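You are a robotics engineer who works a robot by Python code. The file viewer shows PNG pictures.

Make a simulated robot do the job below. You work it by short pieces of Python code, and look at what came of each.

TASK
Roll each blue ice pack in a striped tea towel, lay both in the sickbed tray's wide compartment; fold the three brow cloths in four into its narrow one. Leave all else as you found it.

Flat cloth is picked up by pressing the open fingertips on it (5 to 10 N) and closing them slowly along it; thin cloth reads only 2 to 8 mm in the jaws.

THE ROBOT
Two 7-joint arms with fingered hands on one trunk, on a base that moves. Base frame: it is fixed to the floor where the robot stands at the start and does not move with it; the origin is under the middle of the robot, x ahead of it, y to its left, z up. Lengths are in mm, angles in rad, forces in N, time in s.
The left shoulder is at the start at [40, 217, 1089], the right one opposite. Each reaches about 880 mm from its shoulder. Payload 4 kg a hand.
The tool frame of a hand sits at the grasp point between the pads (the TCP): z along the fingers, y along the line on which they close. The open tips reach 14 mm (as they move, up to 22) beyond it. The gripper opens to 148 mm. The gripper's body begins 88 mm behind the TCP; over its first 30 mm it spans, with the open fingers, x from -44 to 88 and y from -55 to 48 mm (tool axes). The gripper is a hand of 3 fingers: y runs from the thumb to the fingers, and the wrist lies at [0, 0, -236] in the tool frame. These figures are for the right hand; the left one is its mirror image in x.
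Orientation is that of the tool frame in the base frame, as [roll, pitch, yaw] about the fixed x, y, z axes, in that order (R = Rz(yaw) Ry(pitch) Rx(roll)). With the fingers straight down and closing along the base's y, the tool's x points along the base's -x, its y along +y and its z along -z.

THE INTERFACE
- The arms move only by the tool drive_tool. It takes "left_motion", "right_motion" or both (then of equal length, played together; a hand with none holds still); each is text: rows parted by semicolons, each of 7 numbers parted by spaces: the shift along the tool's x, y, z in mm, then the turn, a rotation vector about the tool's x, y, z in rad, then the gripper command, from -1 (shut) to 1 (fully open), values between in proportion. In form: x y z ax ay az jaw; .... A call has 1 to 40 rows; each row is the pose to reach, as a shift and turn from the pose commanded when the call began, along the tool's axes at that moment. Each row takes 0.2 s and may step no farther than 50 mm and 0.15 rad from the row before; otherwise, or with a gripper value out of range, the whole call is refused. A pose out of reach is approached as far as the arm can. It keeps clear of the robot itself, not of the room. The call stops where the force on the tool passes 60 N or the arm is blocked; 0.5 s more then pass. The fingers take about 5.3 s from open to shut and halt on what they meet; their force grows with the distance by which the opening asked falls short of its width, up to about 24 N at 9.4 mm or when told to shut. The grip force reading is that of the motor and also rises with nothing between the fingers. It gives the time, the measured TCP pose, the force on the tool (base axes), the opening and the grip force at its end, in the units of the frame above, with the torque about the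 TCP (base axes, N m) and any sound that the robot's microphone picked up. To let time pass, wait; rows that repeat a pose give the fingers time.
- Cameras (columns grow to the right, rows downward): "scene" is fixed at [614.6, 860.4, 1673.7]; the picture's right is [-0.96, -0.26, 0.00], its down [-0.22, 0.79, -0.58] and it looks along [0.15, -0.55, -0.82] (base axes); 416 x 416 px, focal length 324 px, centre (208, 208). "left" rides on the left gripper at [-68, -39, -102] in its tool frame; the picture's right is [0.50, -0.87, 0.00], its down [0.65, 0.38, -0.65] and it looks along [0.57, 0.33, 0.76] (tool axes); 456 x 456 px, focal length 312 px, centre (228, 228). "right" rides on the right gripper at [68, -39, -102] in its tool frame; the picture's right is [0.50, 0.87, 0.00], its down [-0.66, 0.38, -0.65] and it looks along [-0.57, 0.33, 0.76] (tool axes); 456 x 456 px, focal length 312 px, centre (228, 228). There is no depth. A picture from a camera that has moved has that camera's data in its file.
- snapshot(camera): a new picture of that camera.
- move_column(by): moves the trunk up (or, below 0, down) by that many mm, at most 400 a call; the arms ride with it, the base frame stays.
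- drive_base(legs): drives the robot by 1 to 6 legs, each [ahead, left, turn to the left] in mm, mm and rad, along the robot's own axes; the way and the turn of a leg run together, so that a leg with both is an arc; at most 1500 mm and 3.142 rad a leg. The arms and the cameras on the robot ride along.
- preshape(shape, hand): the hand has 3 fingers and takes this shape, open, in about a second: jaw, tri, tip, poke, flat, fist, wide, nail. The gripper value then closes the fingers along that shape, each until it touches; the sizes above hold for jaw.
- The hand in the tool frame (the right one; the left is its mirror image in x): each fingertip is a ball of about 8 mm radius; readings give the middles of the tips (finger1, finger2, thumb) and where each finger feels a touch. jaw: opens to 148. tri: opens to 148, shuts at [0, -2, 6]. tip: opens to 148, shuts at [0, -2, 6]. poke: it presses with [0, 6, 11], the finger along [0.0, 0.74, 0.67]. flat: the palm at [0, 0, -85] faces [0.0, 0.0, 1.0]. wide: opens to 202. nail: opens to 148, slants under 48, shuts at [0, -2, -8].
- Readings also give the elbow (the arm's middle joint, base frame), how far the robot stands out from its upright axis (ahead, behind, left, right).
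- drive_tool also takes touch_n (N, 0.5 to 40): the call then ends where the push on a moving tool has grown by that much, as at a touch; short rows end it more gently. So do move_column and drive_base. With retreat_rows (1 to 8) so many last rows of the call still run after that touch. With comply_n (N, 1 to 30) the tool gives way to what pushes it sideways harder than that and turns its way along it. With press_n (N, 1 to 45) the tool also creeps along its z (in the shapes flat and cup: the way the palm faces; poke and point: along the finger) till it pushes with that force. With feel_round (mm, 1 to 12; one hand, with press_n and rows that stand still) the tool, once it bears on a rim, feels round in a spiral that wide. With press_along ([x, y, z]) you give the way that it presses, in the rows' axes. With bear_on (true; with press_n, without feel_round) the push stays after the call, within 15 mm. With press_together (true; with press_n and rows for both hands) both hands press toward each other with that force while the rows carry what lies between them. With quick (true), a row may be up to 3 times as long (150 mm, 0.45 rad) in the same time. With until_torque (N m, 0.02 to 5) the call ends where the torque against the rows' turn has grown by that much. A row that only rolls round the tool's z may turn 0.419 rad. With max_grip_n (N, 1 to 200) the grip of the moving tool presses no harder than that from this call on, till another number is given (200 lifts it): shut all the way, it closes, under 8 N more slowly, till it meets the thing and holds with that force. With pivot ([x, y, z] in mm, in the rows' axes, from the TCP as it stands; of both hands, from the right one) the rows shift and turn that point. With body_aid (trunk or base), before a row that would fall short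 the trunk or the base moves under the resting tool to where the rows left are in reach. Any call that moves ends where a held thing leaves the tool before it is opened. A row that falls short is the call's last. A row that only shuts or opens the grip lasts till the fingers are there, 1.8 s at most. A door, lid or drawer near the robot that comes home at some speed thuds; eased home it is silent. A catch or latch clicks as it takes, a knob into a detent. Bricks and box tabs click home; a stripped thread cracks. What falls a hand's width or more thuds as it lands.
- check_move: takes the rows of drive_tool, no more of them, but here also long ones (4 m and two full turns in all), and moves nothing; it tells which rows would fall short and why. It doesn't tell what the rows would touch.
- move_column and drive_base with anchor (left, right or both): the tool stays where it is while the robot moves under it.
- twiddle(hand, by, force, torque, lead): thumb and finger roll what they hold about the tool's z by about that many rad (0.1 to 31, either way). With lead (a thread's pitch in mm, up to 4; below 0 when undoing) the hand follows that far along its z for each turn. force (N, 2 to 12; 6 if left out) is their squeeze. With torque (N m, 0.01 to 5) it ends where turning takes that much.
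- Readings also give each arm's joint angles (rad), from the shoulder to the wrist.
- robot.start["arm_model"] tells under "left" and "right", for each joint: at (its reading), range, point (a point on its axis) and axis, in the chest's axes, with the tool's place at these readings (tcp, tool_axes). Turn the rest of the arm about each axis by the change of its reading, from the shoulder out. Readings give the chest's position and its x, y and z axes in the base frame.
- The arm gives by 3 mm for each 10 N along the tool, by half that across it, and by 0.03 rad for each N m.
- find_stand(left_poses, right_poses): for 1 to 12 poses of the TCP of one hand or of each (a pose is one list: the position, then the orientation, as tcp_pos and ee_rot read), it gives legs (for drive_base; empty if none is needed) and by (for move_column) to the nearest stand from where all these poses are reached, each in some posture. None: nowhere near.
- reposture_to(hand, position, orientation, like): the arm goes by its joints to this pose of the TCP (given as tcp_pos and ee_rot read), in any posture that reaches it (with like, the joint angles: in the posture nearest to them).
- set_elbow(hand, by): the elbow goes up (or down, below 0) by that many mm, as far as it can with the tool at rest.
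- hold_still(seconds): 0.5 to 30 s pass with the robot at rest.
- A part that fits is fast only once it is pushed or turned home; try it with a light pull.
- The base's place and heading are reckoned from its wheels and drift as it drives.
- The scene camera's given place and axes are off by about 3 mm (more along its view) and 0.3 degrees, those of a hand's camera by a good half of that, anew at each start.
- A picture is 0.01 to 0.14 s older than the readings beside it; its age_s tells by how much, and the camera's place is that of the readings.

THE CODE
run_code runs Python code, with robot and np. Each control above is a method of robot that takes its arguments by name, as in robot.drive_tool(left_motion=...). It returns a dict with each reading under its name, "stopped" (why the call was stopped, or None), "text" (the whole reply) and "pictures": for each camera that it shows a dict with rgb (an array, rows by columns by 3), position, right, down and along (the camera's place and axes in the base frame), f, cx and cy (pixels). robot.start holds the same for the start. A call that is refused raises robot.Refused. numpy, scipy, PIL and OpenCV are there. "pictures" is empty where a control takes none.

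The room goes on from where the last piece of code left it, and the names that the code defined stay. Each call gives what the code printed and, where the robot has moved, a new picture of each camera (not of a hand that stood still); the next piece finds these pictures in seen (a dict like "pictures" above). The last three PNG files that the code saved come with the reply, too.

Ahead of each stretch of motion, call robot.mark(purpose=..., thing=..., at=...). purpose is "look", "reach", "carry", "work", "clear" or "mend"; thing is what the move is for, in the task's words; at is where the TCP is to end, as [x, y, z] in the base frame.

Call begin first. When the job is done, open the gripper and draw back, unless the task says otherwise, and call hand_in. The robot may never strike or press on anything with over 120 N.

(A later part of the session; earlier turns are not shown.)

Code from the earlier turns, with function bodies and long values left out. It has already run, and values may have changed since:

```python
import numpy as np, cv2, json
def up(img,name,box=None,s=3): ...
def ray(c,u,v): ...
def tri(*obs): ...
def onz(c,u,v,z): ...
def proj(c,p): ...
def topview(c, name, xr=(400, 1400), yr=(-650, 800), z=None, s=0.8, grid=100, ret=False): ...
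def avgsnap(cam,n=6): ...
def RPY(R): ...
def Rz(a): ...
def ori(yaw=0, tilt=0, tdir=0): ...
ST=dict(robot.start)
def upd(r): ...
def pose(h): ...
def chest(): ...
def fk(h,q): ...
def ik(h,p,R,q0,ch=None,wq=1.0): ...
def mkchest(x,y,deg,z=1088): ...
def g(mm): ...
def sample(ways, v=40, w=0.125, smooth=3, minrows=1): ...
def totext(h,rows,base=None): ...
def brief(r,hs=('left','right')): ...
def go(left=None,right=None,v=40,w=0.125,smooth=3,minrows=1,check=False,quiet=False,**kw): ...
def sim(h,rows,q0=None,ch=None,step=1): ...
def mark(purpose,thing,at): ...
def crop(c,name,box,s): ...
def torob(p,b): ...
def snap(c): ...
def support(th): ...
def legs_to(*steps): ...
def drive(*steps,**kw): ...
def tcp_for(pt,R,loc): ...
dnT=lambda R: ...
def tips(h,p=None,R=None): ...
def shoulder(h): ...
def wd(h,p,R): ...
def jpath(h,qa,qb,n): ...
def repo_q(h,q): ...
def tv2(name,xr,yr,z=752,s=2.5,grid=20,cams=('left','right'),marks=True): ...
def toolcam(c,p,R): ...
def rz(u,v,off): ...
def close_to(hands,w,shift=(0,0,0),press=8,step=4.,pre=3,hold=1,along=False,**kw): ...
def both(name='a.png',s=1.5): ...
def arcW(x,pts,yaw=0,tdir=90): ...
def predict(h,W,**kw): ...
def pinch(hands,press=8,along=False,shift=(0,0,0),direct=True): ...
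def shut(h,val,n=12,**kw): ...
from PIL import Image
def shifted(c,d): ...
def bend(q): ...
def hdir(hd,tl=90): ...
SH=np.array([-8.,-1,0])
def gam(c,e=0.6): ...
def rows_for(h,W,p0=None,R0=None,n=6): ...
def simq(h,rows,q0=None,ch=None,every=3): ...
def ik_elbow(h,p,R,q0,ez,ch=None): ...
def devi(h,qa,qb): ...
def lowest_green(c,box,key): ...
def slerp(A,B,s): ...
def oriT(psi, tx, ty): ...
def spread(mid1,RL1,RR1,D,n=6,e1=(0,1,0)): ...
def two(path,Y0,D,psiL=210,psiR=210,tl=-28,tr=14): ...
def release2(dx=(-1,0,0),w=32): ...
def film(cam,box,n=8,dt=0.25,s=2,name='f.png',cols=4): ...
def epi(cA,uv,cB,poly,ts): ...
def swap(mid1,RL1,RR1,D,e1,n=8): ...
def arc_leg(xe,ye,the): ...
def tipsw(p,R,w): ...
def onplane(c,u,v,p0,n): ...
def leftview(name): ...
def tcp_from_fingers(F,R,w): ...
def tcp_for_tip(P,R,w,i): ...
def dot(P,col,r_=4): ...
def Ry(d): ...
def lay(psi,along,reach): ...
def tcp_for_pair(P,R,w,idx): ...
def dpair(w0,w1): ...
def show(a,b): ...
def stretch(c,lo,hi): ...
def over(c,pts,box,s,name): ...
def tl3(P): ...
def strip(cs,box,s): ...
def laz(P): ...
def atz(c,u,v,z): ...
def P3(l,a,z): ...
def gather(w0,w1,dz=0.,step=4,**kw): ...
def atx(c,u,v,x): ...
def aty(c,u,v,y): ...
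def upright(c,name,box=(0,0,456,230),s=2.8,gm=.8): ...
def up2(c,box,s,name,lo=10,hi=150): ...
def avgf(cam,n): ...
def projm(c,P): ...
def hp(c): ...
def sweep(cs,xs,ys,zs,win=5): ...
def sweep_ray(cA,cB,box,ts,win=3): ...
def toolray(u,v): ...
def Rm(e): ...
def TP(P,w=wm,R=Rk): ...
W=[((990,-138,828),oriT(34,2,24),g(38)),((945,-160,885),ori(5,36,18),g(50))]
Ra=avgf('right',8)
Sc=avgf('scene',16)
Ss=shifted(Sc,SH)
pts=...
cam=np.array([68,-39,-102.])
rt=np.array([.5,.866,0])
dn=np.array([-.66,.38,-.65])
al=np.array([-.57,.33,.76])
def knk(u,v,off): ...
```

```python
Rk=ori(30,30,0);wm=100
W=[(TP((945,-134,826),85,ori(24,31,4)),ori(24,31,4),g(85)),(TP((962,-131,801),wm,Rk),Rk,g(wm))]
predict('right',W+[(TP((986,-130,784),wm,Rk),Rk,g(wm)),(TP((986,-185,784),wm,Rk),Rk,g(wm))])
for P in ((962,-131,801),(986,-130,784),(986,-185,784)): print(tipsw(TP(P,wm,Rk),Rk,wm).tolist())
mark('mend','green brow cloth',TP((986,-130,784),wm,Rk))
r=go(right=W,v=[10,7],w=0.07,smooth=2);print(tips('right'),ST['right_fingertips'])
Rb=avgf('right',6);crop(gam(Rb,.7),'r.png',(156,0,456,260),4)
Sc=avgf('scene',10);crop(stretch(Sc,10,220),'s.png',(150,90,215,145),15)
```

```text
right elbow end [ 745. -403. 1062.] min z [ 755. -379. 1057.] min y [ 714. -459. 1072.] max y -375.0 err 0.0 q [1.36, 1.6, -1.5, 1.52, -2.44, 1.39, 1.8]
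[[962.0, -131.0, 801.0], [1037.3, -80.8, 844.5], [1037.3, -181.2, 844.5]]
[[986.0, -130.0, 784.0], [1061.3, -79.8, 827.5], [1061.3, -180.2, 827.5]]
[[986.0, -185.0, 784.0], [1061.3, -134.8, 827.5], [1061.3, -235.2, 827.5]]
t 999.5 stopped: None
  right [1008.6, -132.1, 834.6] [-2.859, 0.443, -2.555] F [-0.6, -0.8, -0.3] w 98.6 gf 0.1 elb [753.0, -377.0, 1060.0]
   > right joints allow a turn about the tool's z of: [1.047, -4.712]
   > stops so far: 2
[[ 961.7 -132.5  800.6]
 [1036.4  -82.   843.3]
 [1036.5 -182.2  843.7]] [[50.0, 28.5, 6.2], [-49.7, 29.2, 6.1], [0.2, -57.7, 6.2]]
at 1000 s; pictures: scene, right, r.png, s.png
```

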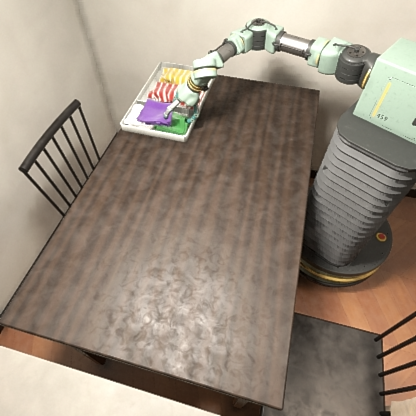

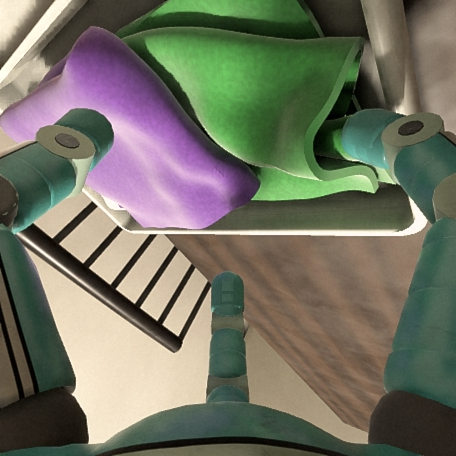

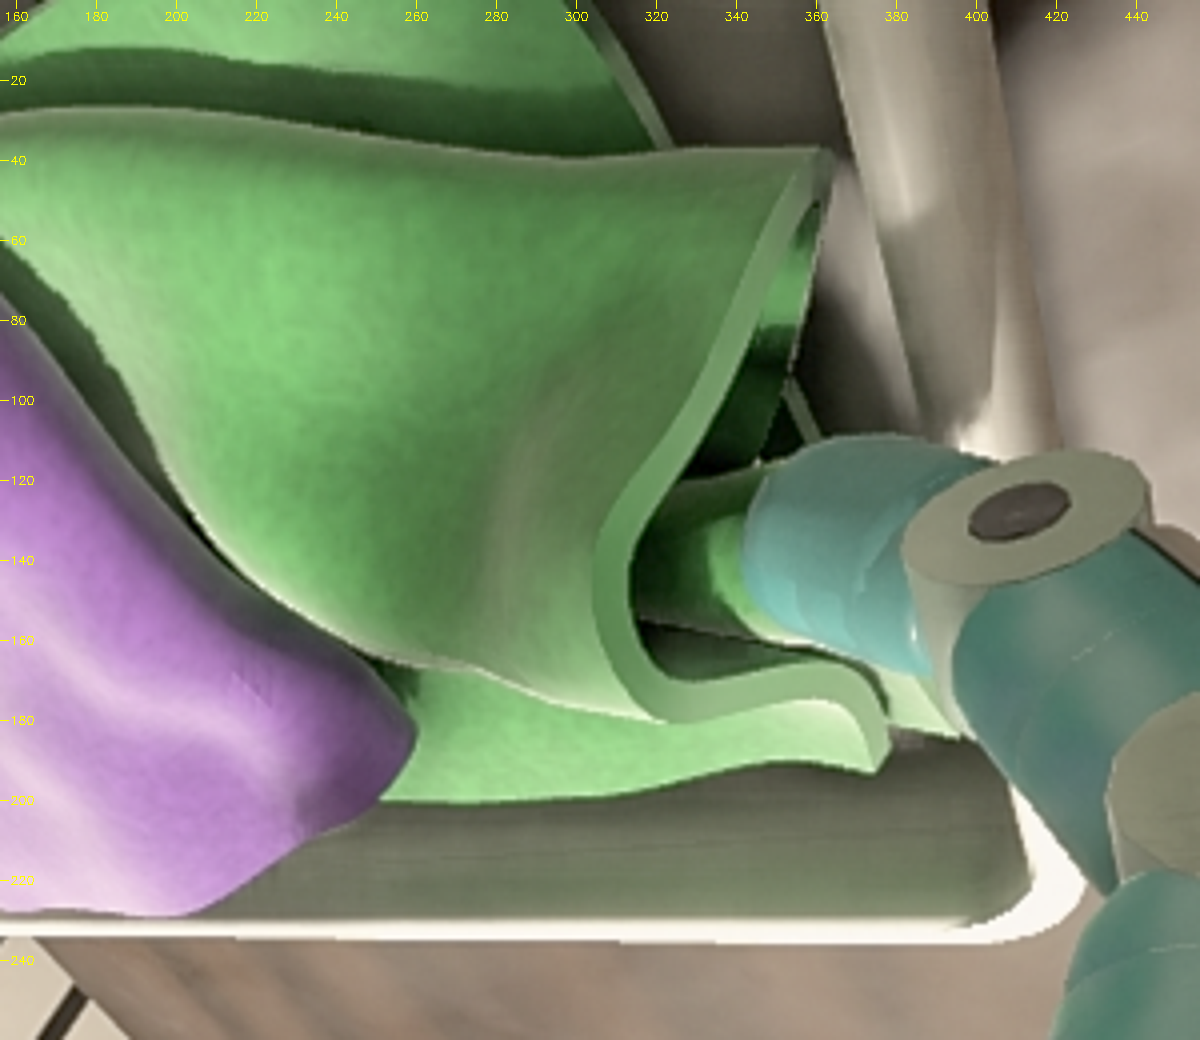

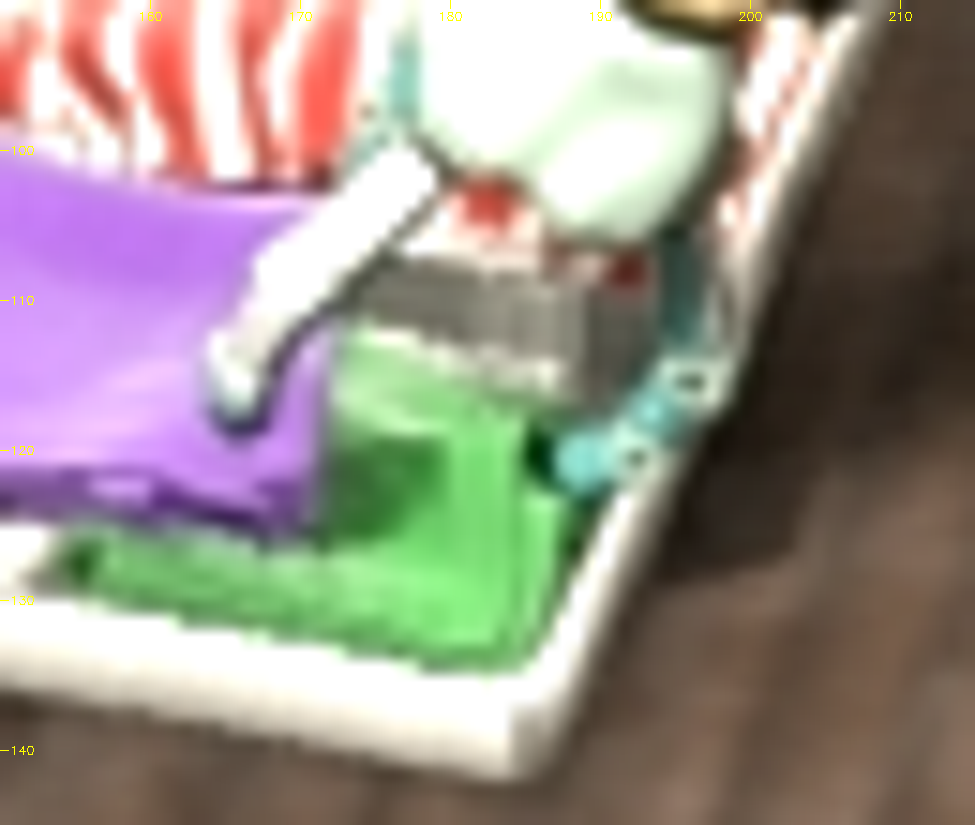

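```python
print('distal joint',knk(411,128,9),'tip r',98.6/2+8)
print('L4 +y',tri((Ra,326,100),(Rb,376,191)))
print('ridge',tri((Ra,264,122),(Rb,320,175)))
print('L3 bend',tri((Ra,282,67),(Rb,346,116)))
print('-y corner',tri((Ra,247,24),(Rb,361,39)),tri((Ss,190,122),(Rb,361,39)))
for uv in ((362,0),(386,110),(404,0),(420,110)): print('rim',uv,onz(Rb,*uv,785).round(1))
# edge of layer 4 by epipolar match
E1=np.array([(248,26),(248,40),(249,60),(248,80),(248,95),(251,108),(257,117),(265,121),(275,118),(290,108),(305,97),(315,94),(325,98)],float)
E2=np.array([(357,44),(348,62),(338,86),(326,108),(314,126),(309,140),(309,155),(314,168),(325,175),(340,174),(358,170),(370,174),(376,186)],float)
def dens(E,n=200):
    s=np.r_[0,np.cumsum(np.linalg.norm(np.diff(E,axis=0),axis=1))];t=np.linspace(0,s[-1],n);return np.stack([np.interp(t,s,E[:,i]) for i in (0,1)],1)
D2=dens(E2);out=[]
for i,e in enumerate(E1):
    lo=max(0,int(i/12*200)-45);hi=min(200,int(i/12*200)+45)
    b=min((tri((Ra,*e),(Rb,*d)) for d in D2[lo:hi]),key=lambda x:sum(x[1]));out.append(b[0]);print(e,b)
print(np.linalg.norm(np.diff(out,axis=0),axis=1).sum())
```

```text
distal joint (np.float64(66.5), np.float64(-14.8)) tip r 57.3
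L4 +y (array([971.8, -84.4, 776.6]), [0.0, 0.0])
ridge (array([ 975. , -129.2,  814.3]), [0.0, 0.0])
L3 bend (array([ 978.2, -122.2,  766.7]), [2.0, 2.0])
-y corner (array([ 961.4, -158.2,  774.3]), [0.9, 0.9]) (array([ 962.8, -156.4,  772.1]), [0.7, 0.7])
rim (362, 0) [ 955.2 -171.6  785. ]
rim (386, 110) [ 956. -133.  785.]
rim (404, 0) [ 944.5 -166.7  785. ]
rim (420, 110) [ 945.3 -129.9  785. ]
[248.  26.] (array([ 963.8, -156.3,  772.3]), [0.8, 0.8])
[248.  40.] (array([ 963.7, -155.5,  780.8]), [0.0, 0.0])
[249.  60.] (array([ 967.6, -150.6,  788.3]), [0.0, 0.0])
[248.  80.] (array([ 971.2, -147. ,  797.3]), [0.0, 0.0])
[248.  95.] (array([ 977. , -142.1,  801.4]), [0.0, 0.0])
[251. 108.] (array([ 978.6, -137.7,  807.1]), [0.0, 0.0])
[257. 117.] (array([ 977.7, -133.1,  811.4]), [0.1, 0.1])
[265. 121.] (array([ 973.1, -129.8,  814.8]), [0.0, 0.0])
[275. 118.] (array([ 956.7, -134.9,  822.7]), [0.4, 0.4])
[290. 108.] (array([ 960.2, -122.9,  808.9]), [0.0, 0.0])
[305.  97.] (array([ 969.2, -105.4,  787. ]), [0.0, 0.0])
[315.  94.] (array([971.2, -95.5, 778.1]), [0.1, 0.1])
[325.  98.] (array([971.5, -86.2, 775.5]), [0.5, 0.5])
147.70883322891942
at 1000 s; pictures: none, as the robot has not moved
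```

```python
W=[(TP(P,wm,Rk),Rk,g(wm)) for P in ((974,-130,791),(987,-130,783.5),(989,-140,783),(989,-170,783))]
mark('mend','green brow cloth',W[-1][0])
r=go(right=W,v=6,smooth=2);print(tips('right'),ST['right_fingertips'])
Rc=avgf('right',6);crop(gam(Rc,.7),'r.png',(156,0,456,260),4)
Sc=avgf('scene',10);crop(stretch(Sc,10,220),'s.png',(150,90,215,145),15)
```

```text
t 1002.5 stopped: None
  right [1036.8, -169.5, 817.4] [-2.859, 0.45, -2.548] F [0.0, -0.5, -0.7] w 98.6 gf 0.2 elb [747.0, -392.0, 1061.0]
   > right joints allow a turn about the tool's z of: [1.222, -4.712]
   > stops so far: 2
[[ 990.1 -170.   783.1]
 [1064.2 -119.2  826.4]
 [1065.  -219.4  826.4]] [[50.0, 28.5, 6.2], [-49.7, 29.2, 6.1], [0.2, -57.7, 6.2]]
at 1003 s; pictures: scene, right, r.png, s.png
```

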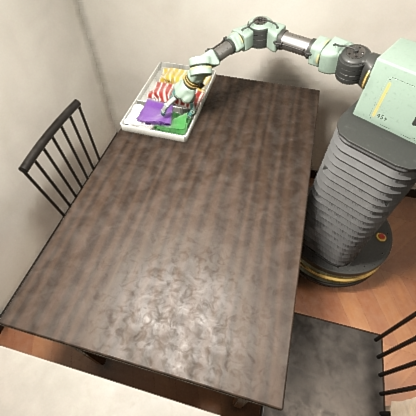

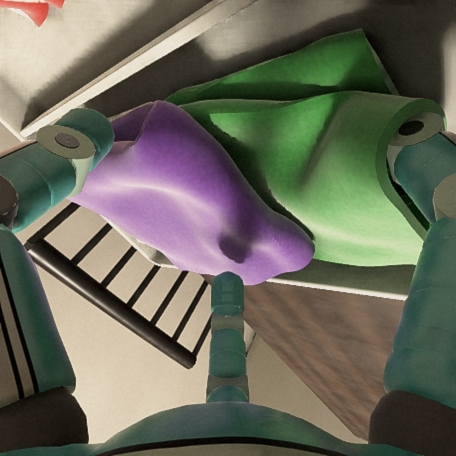

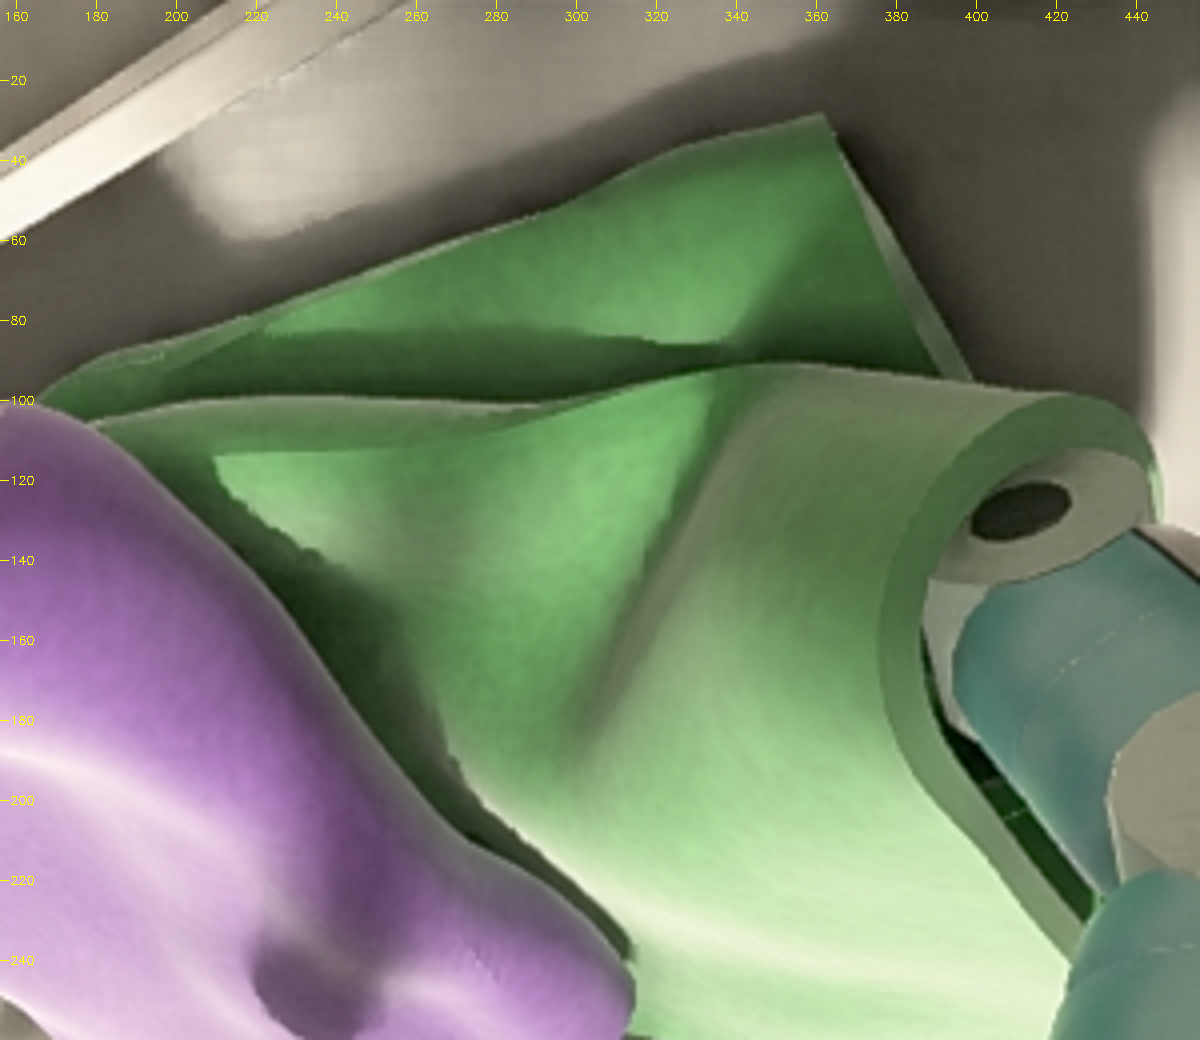

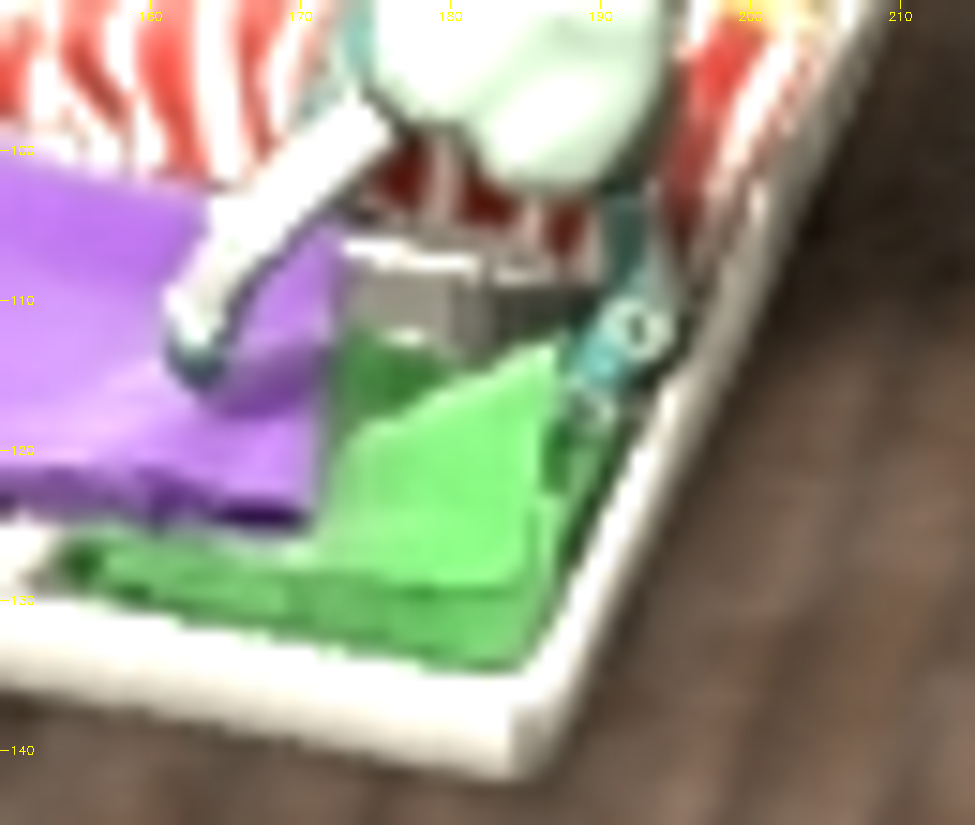

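```python
W=[(TP(P,wm,Rk),Rk,g(wm)) for P in ((976,-172,788.5),(962,-173,796.5),(944,-173,808))]+[((945,-175,885),ori(10,35,14),g(wm))]
predict('right',W)
mark('clear','green brow cloth',W[-1][0])
r=go(right=W,v=[6,6,8,14],w=0.09,smooth=2);print(tips('right'))
Rd=avgf('right',8);up2(Rd,(90,0,400,210),3.8,'r.png',5,200)
Sc=avgf('scene',16);Ss=shifted(Sc,SH);crop(stretch(Sc,10,220),'s.png',(120,85,200,145),13)
```

```text
right elbow end [ 709. -467. 1078.] min z [ 749. -396. 1061.] min y [ 709. -467. 1078.] max y -396.0 err 0.0 q [1.41, 1.8, -1.4, 2.0, -2.53, 1.52, 2.33]
t 1005.9 stopped: None
  right [945.0, -174.9, 884.8] [3.093, 0.604, -2.985] F [0.1, -1.7, -1.1] w 98.6 gf 0.2 elb [705.0, -467.0, 1077.0]
   > right joints allow a turn about the tool's z of: [0.698, -6.283]
   > stops so far: 2
[[ 902.6 -152.5  852.4]
 [ 983.4 -139.   909.2]
 [ 958.8 -230.8  877.3]]
at 1006 s; pictures: scene, right, r.png, s.png
```

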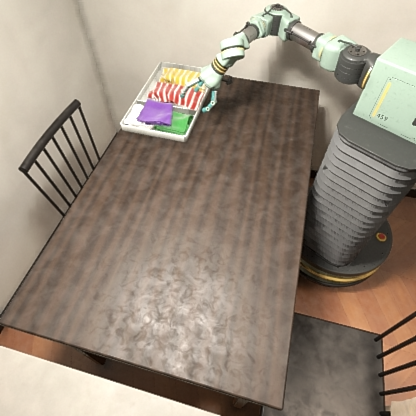

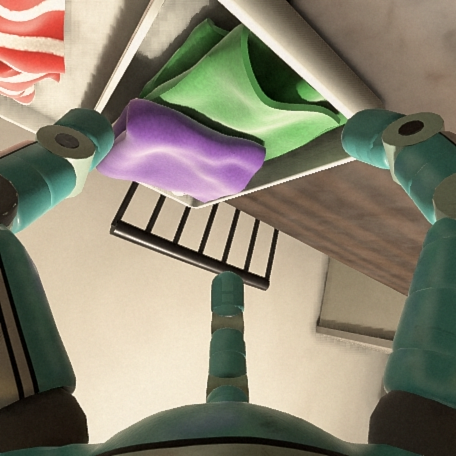

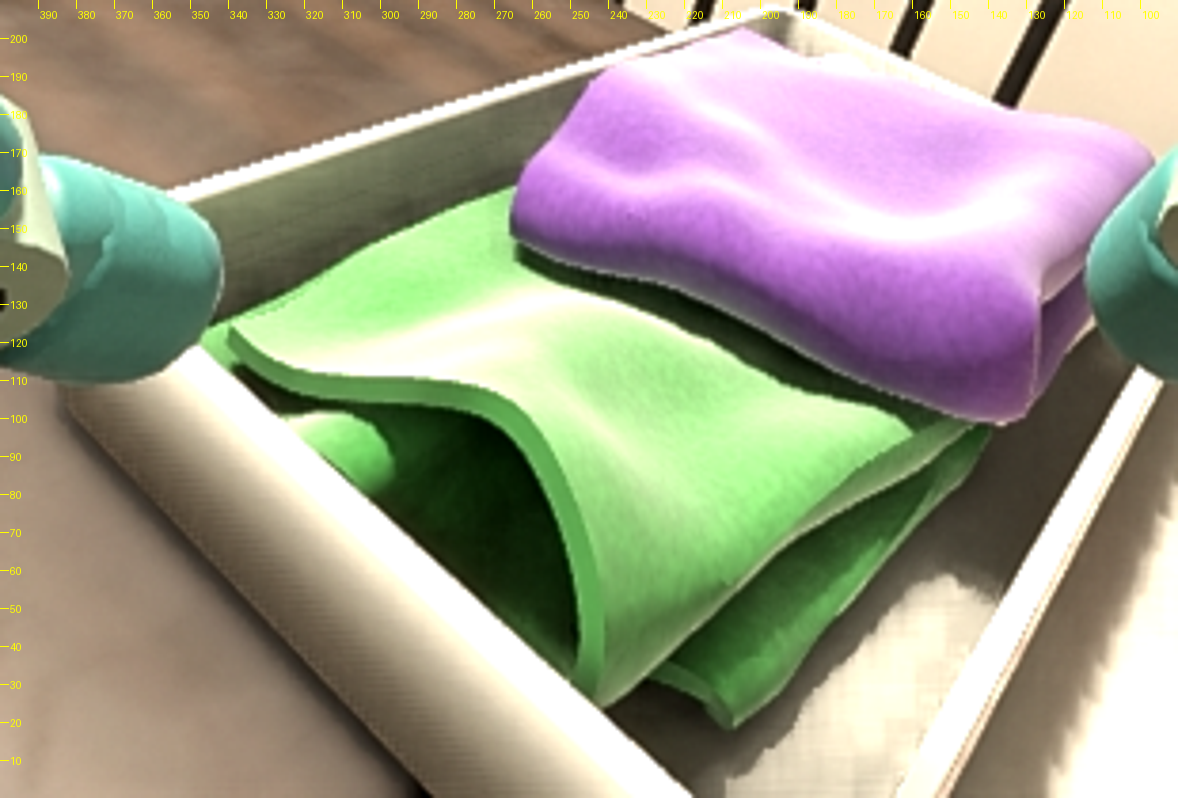

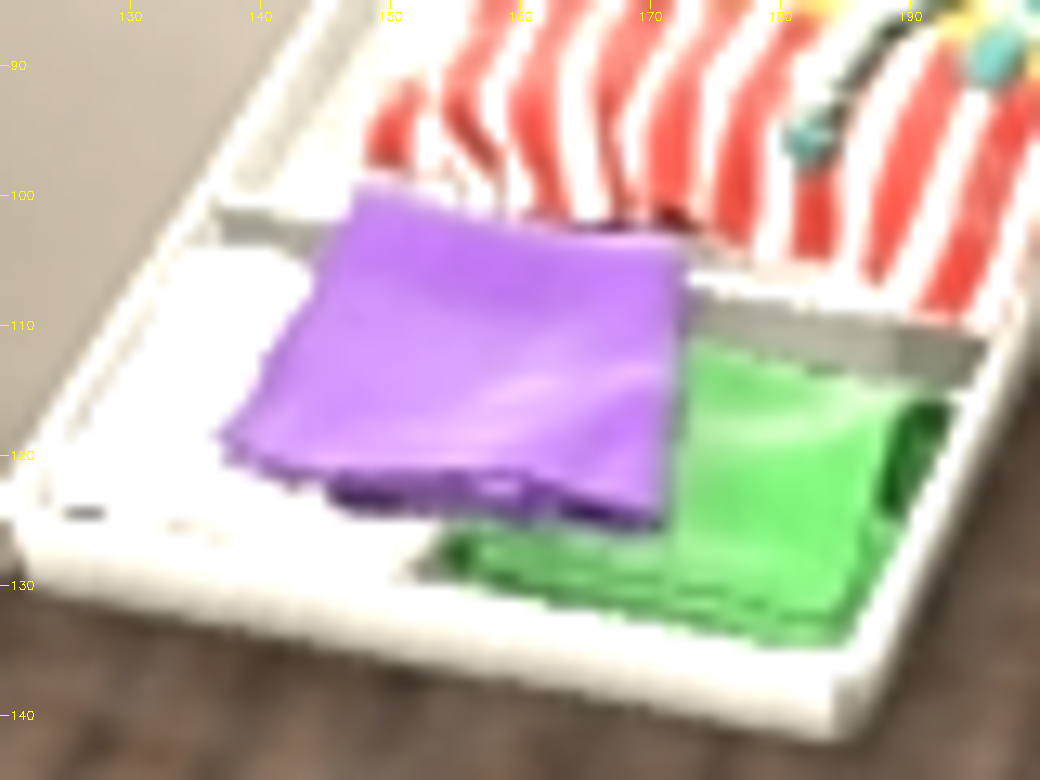

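```python
for (u,v) in ((340,121),(325,110),(300,108),(275,104),(260,92),(250,70),(247,45),(247,28),(212,20)):
    print((u,v),[(onz(Rd,u,v,z).round(0).tolist(),np.round(proj(Ss,onz(Rd,u,v,z)),1).tolist()) for z in (765,775,785,795,805)])
crop(stretch(Sc,10,200),'s.png',(165,105,197,140),28)
```

```text
(340, 121) [([976.0, -83.0, 765.0], [181.8, 134.4]), ([968.0, -93.0, 775.0], [184.3, 131.3]), ([959.0, -102.0, 785.0], [186.9, 128.3]), ([951.0, -112.0, 795.0], [189.4, 125.2]), ([943.0, -121.0, 805.0], [191.9, 122.1])]
(325, 110) [([977.0, -99.0, 765.0], [182.7, 131.7]), ([969.0, -108.0, 775.0], [185.1, 128.9]), ([961.0, -116.0, 785.0], [187.6, 126.0]), ([952.0, -125.0, 795.0], [190.1, 123.1]), ([944.0, -133.0, 805.0], [192.5, 120.2])]
(300, 108) [([991.0, -112.0, 765.0], [180.6, 129.2]), ([981.0, -119.0, 775.0], [183.1, 126.5]), ([972.0, -127.0, 785.0], [185.7, 123.8]), ([963.0, -135.0, 795.0], [188.3, 121.0]), ([954.0, -142.0, 805.0], [190.9, 118.3])]
(275, 104) [([1003.0, -126.0, 765.0], [178.9, 126.4]), ([993.0, -133.0, 775.0], [181.5, 123.9]), ([983.0, -140.0, 785.0], [184.2, 121.3]), ([973.0, -147.0, 795.0], [186.8, 118.8]), ([963.0, -153.0, 805.0], [189.5, 116.2])]
(260, 92) [([1003.0, -142.0, 765.0], [180.1, 124.0]), ([993.0, -147.0, 775.0], [182.6, 121.6]), ([983.0, -153.0, 785.0], [185.2, 119.2]), ([973.0, -159.0, 795.0], [187.8, 116.8]), ([963.0, -165.0, 805.0], [190.4, 114.4])]
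(250, 70) [([993.0, -159.0, 765.0], [183.6, 121.7]), ([984.0, -164.0, 775.0], [185.9, 119.5]), ([974.0, -169.0, 785.0], [188.2, 117.2]), ([965.0, -174.0, 795.0], [190.6, 115.0]), ([955.0, -178.0, 805.0], [193.0, 112.7])]
(247, 45) [([980.0, -173.0, 765.0], [187.6, 120.2]), ([971.0, -177.0, 775.0], [189.7, 118.0]), ([962.0, -181.0, 785.0], [191.8, 115.9]), ([954.0, -185.0, 795.0], [193.9, 113.7]), ([945.0, -189.0, 805.0], [196.1, 111.5])]
(247, 28) [([971.0, -180.0, 765.0], [190.1, 119.5]), ([963.0, -184.0, 775.0], [192.0, 117.4]), ([955.0, -187.0, 785.0], [194.0, 115.3]), ([947.0, -191.0, 795.0], [196.0, 113.1]), ([939.0, -194.0, 805.0], [198.0, 111.0])]
(212, 20) [([982.0, -198.0, 765.0], [188.7, 116.4]), ([974.0, -200.0, 775.0], [190.7, 114.5]), ([965.0, -203.0, 785.0], [192.7, 112.6]), ([956.0, -205.0, 795.0], [194.8, 110.6]), ([948.0, -207.0, 805.0], [196.9, 108.7])]
at 1006 s; pictures: s.png
```

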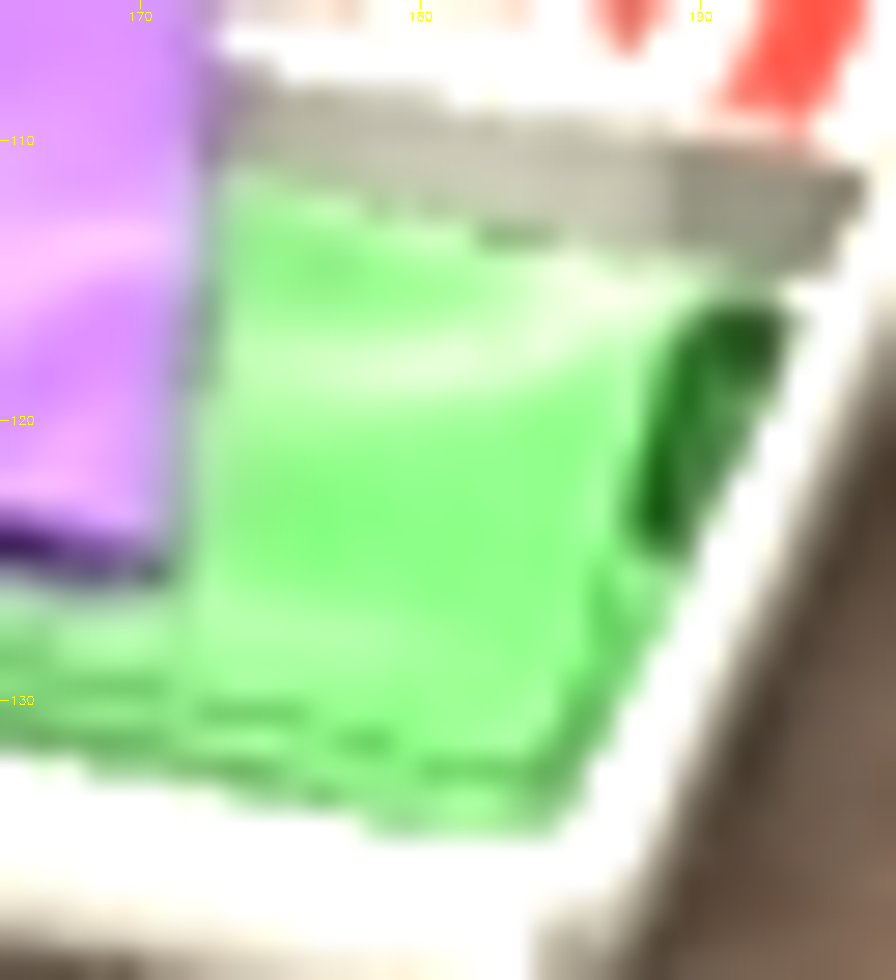

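```python
W=[(TP((962,-146,826),wm,ori(26,31,3)),ori(26,31,3),g(wm))]+[(TP(P,wm,Rk),Rk,g(wm)) for P in ((981,-149,806),(984,-156,790),(984,-165,783),(984,-172,782.5))]
predict('right',W)
mark('work','green brow cloth',W[-1][0])
r=go(right=W,v=[14,8,6,4,4],w=0.09,smooth=2);print(tips('right'))
Re=avgf('right',4);crop(gam(Re,.7),'r0.png',(156,0,456,260),3)
if not r['stopped']:
    W=[(TP((980,-173,800),wm,Rk),Rk,g(wm)),(TP((960,-175,830),wm,ori(26,31,3)),ori(26,31,3),g(wm)),((945,-175,890),ori(10,35,14),g(wm))]
    mark('clear','green brow cloth',W[-1][0])
    r=go(right=W,v=[7,12,14],w=0.09,smooth=2)
    Rf=avgf('right',8);up2(Rf,(90,0,400,210),3.8,'r.png',5,200)
    Sc=avgf('scene',16);Ss=shifted(Sc,SH);crop(stretch(Sc,10,220),'s.png',(120,85,200,145),13)
```

```text
right elbow end [ 749. -395. 1060.] min z [ 751. -390. 1059.] min y [ 713. -461. 1075.] max y -389.0 err 0.0 q [1.33, 1.57, -1.47, 1.52, -2.45, 1.41, 1.82]
t 1009.9 stopped: None
  right [1031.4, -171.6, 816.8] [-2.859, 0.452, -2.548] F [-0.4, -1.0, 0.0] w 98.6 gf 0.1 elb [745.0, -396.0, 1062.0]
   > right joints allow a turn about the tool's z of: [1.047, -4.712]
   > stops so far: 2
[[ 984.8 -172.1  782.5]
 [1058.8 -121.3  825.9]
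 [1059.5 -221.5  825.8]]
t 1012.8 stopped: None
  right [944.9, -175.0, 890.8] [3.095, 0.606, -2.985] F [0.0, -1.7, -0.2] w 98.6 gf 0.0 elb [705.0, -467.0, 1079.0]
   > right joints allow a turn about the tool's z of: [0.698, -6.283]
   > stops so far: 2
at 1013 s; pictures: scene, right, r0.png, r.png, s.png
```

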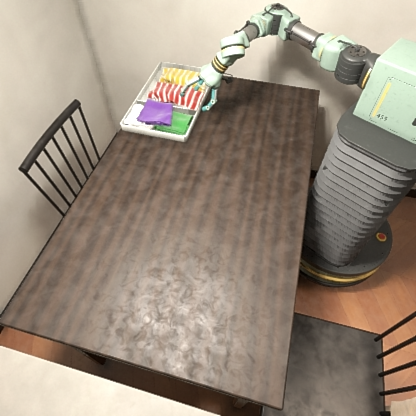

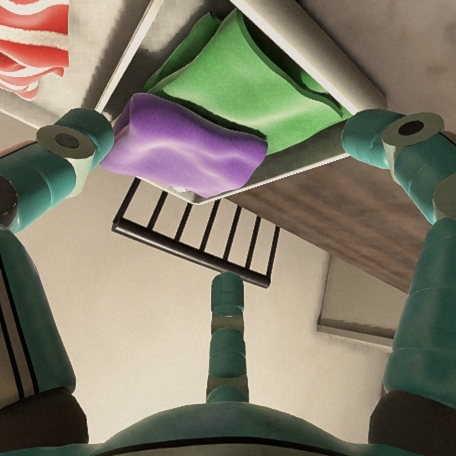

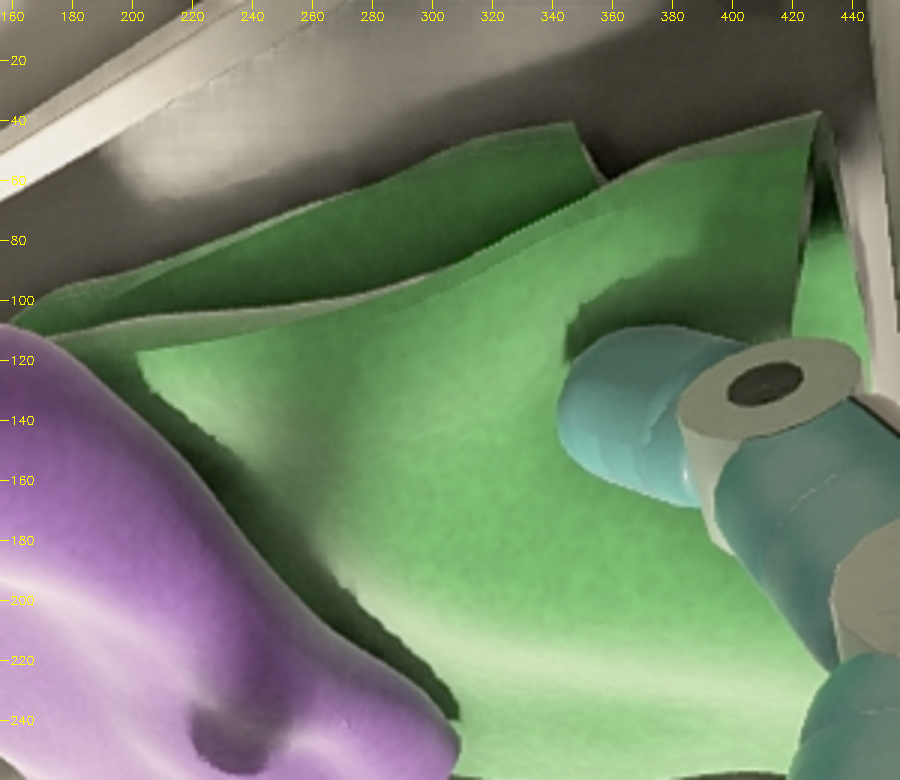

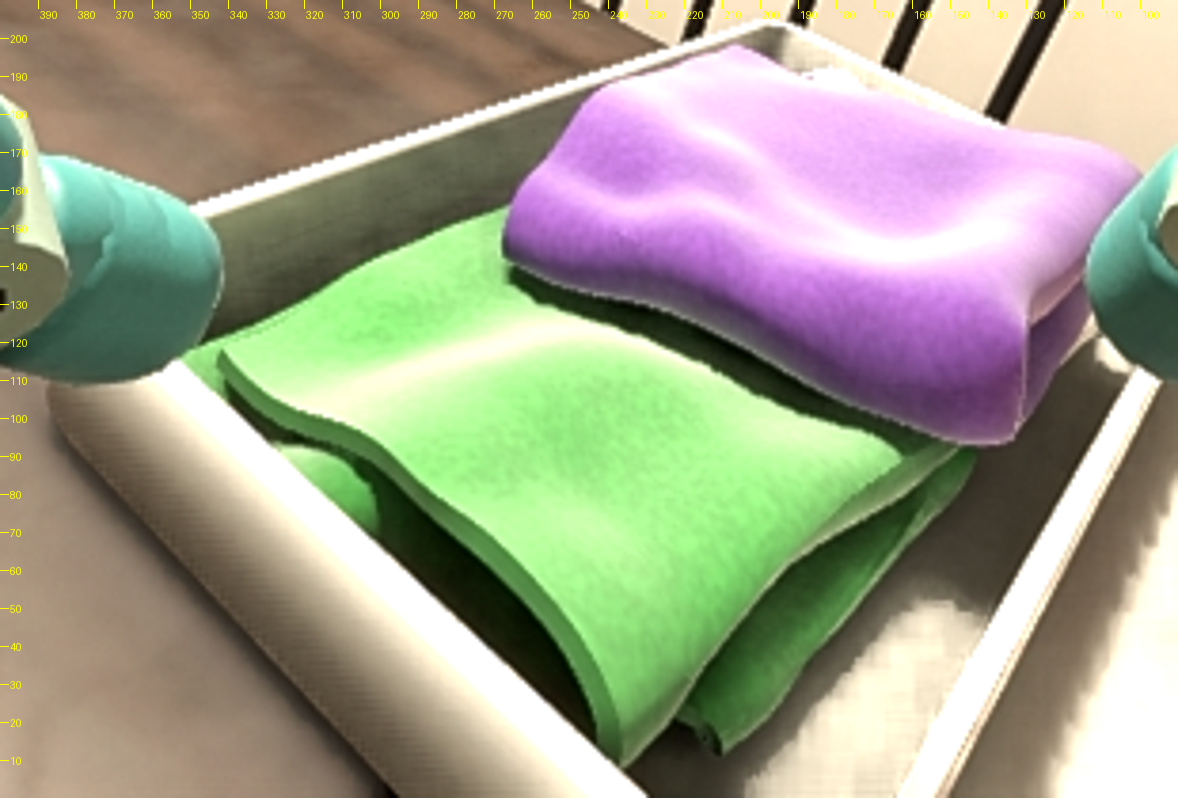

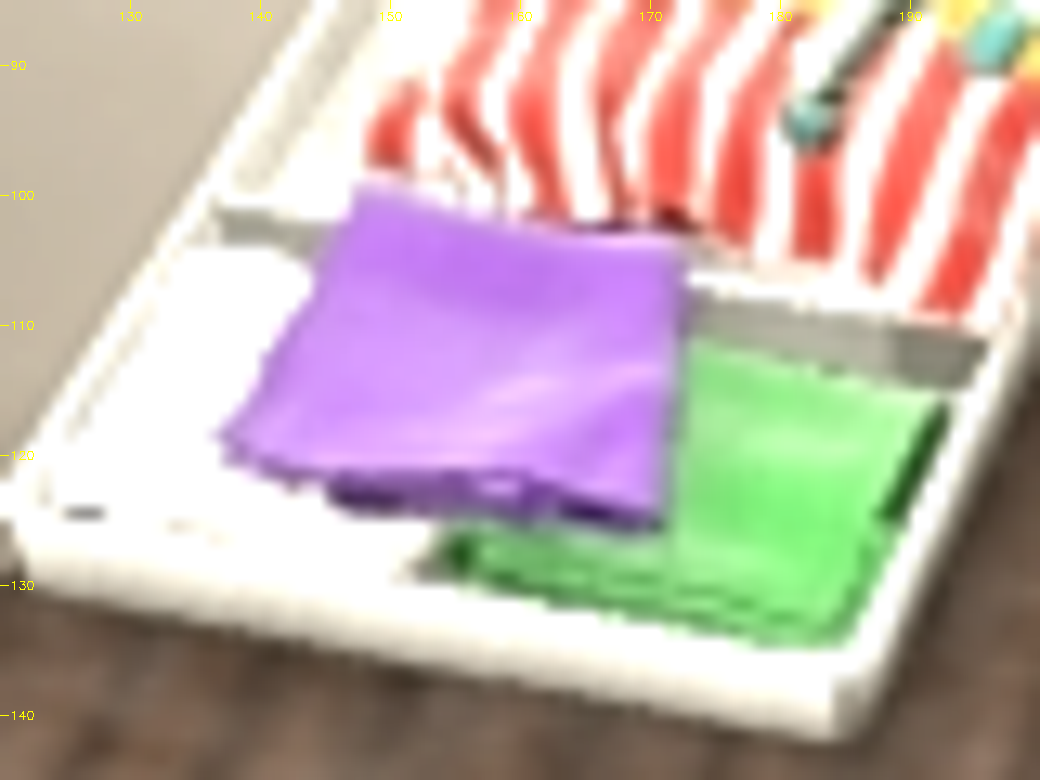

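```python
W=[((890,-245,1015),ori(5,38,24),g(110))]
predict('right',W)
mark('clear','sickbed tray',W[-1][0])
r=go(right=W,v=22,w=0.09,smooth=2)
Rg=avgf('right',8);up2(Rg,(0,0,456,230),2.6,'r.png',5,230)
Sc=avgf('scene',16);Ss=shifted(Sc,SH);crop(stretch(Sc,10,255),'s.png',(110,50,230,150),9)
S0=robot.start['pictures']['scene']
Image.fromarray(np.hstack([np.asarray(S0['rgb']),np.asarray(Sc['rgb']).astype(np.uint8)])).resize((1664,832),Image.BICUBIC).save('cmp.png')
```

```text
right elbow end [ 645. -534. 1089.] min z [ 705. -472. 1078.] min y [ 645. -534. 1089.] max y -472.0 err 0.0 q [1.5, 2.04, -1.03, 2.12, -2.3, 1.77, 2.09]
t 1015.0 stopped: None
  right [889.3, -244.6, 1015.1] [2.894, 0.625, -3.128] F [0.3, -1.3, -1.3] w 108.2 gf 0.0 elb [640.0, -534.0, 1089.0]
   > right joints allow a turn about the tool's z of: [1.396, -5.411]
   > stops so far: 2
at 1015 s; pictures: scene, right, r.png, s.png, cmp.png
```

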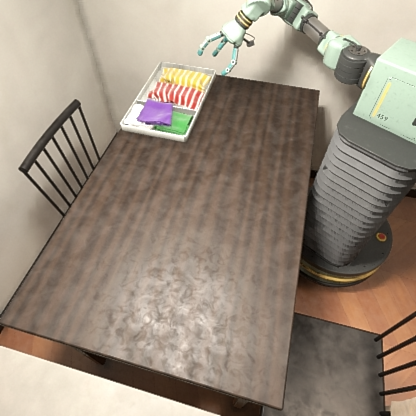

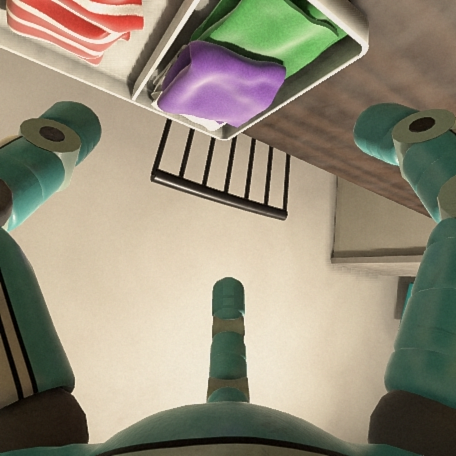

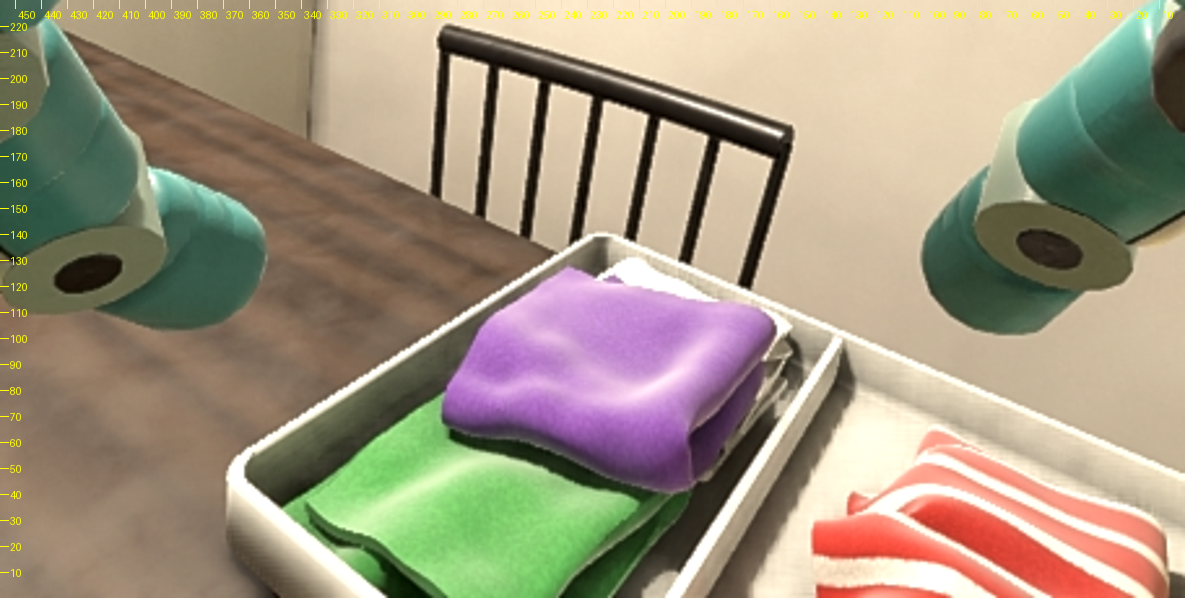

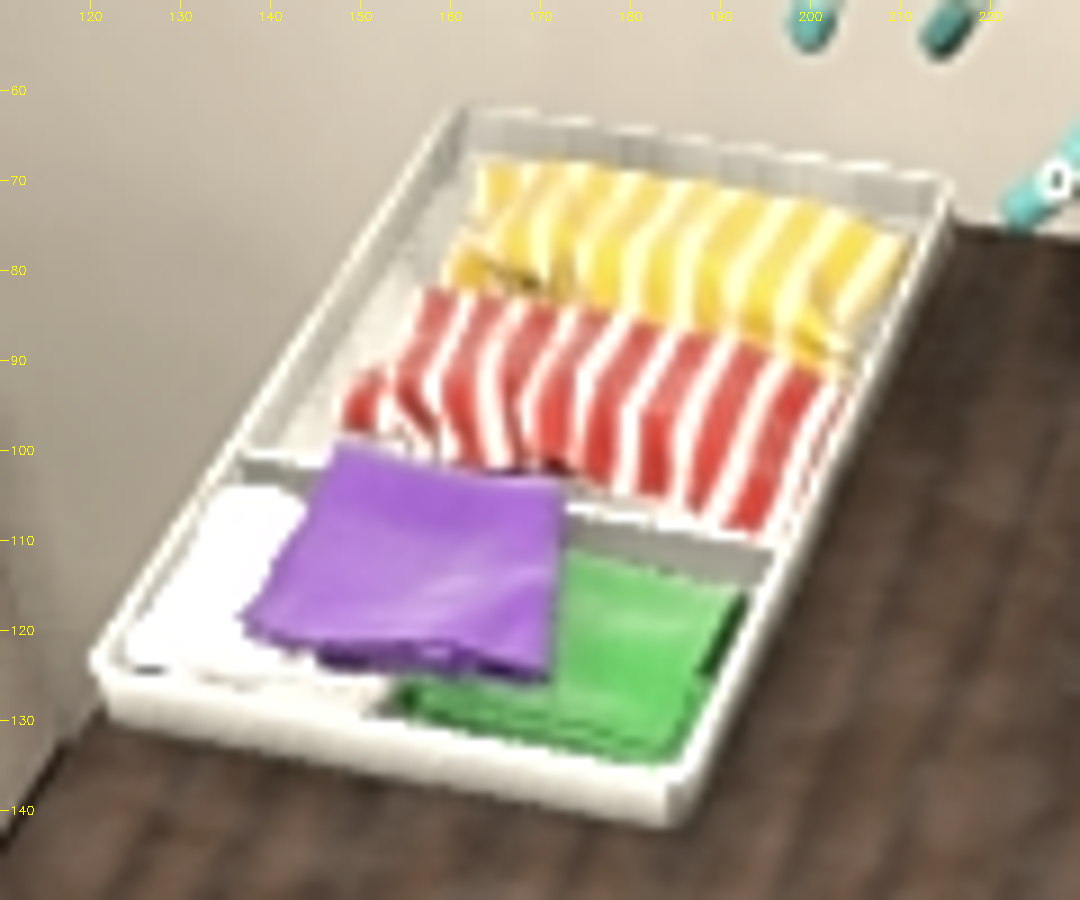

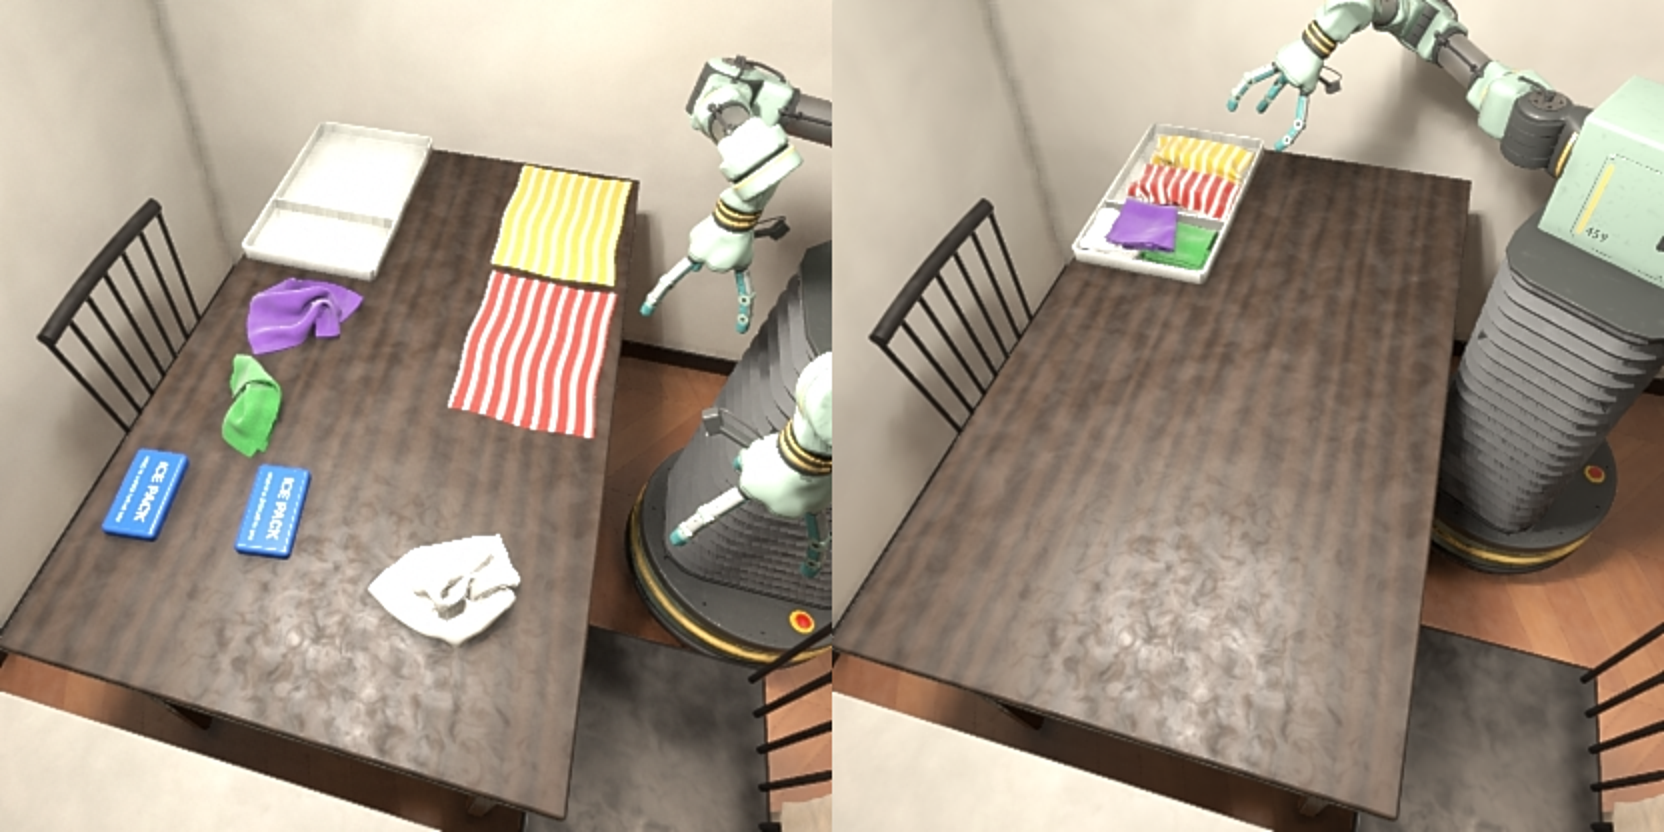

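```python
Sc=avgf('scene',30)
crop(gam(Sc,1.3),'s.png',(180,62,222,118),18)
Ss=shifted(Sc,SH)
for uv in ((215.5,70),(186,139),(120,123),(161,62)): print(uv,onz(Ss,*uv,785).round(0),onz(shifted(S0,SH),*uv,785).round(0))
crop(S0,'s0.png',(180,62,222,118),18)
print(ST['left_tcp_pos'],ST['left_width'],ST['right_tcp_pos'],ST['right_width'])
```

```text
(215.5, 70) [ 951. -532.  785.] [ 951. -532.  785.]
(186, 139) [944. -41. 785.] [944. -41. 785.]
(120, 123) [1234.  -60.  785.] [1234.  -60.  785.]
(161, 62) [1227. -528.  785.] [1227. -528.  785.]
[147.9, 294.2, 1000.6] 48.6 [889.3, -244.6, 1015.1] 108.2
at 1015 s; pictures: s.png, s0.png
```

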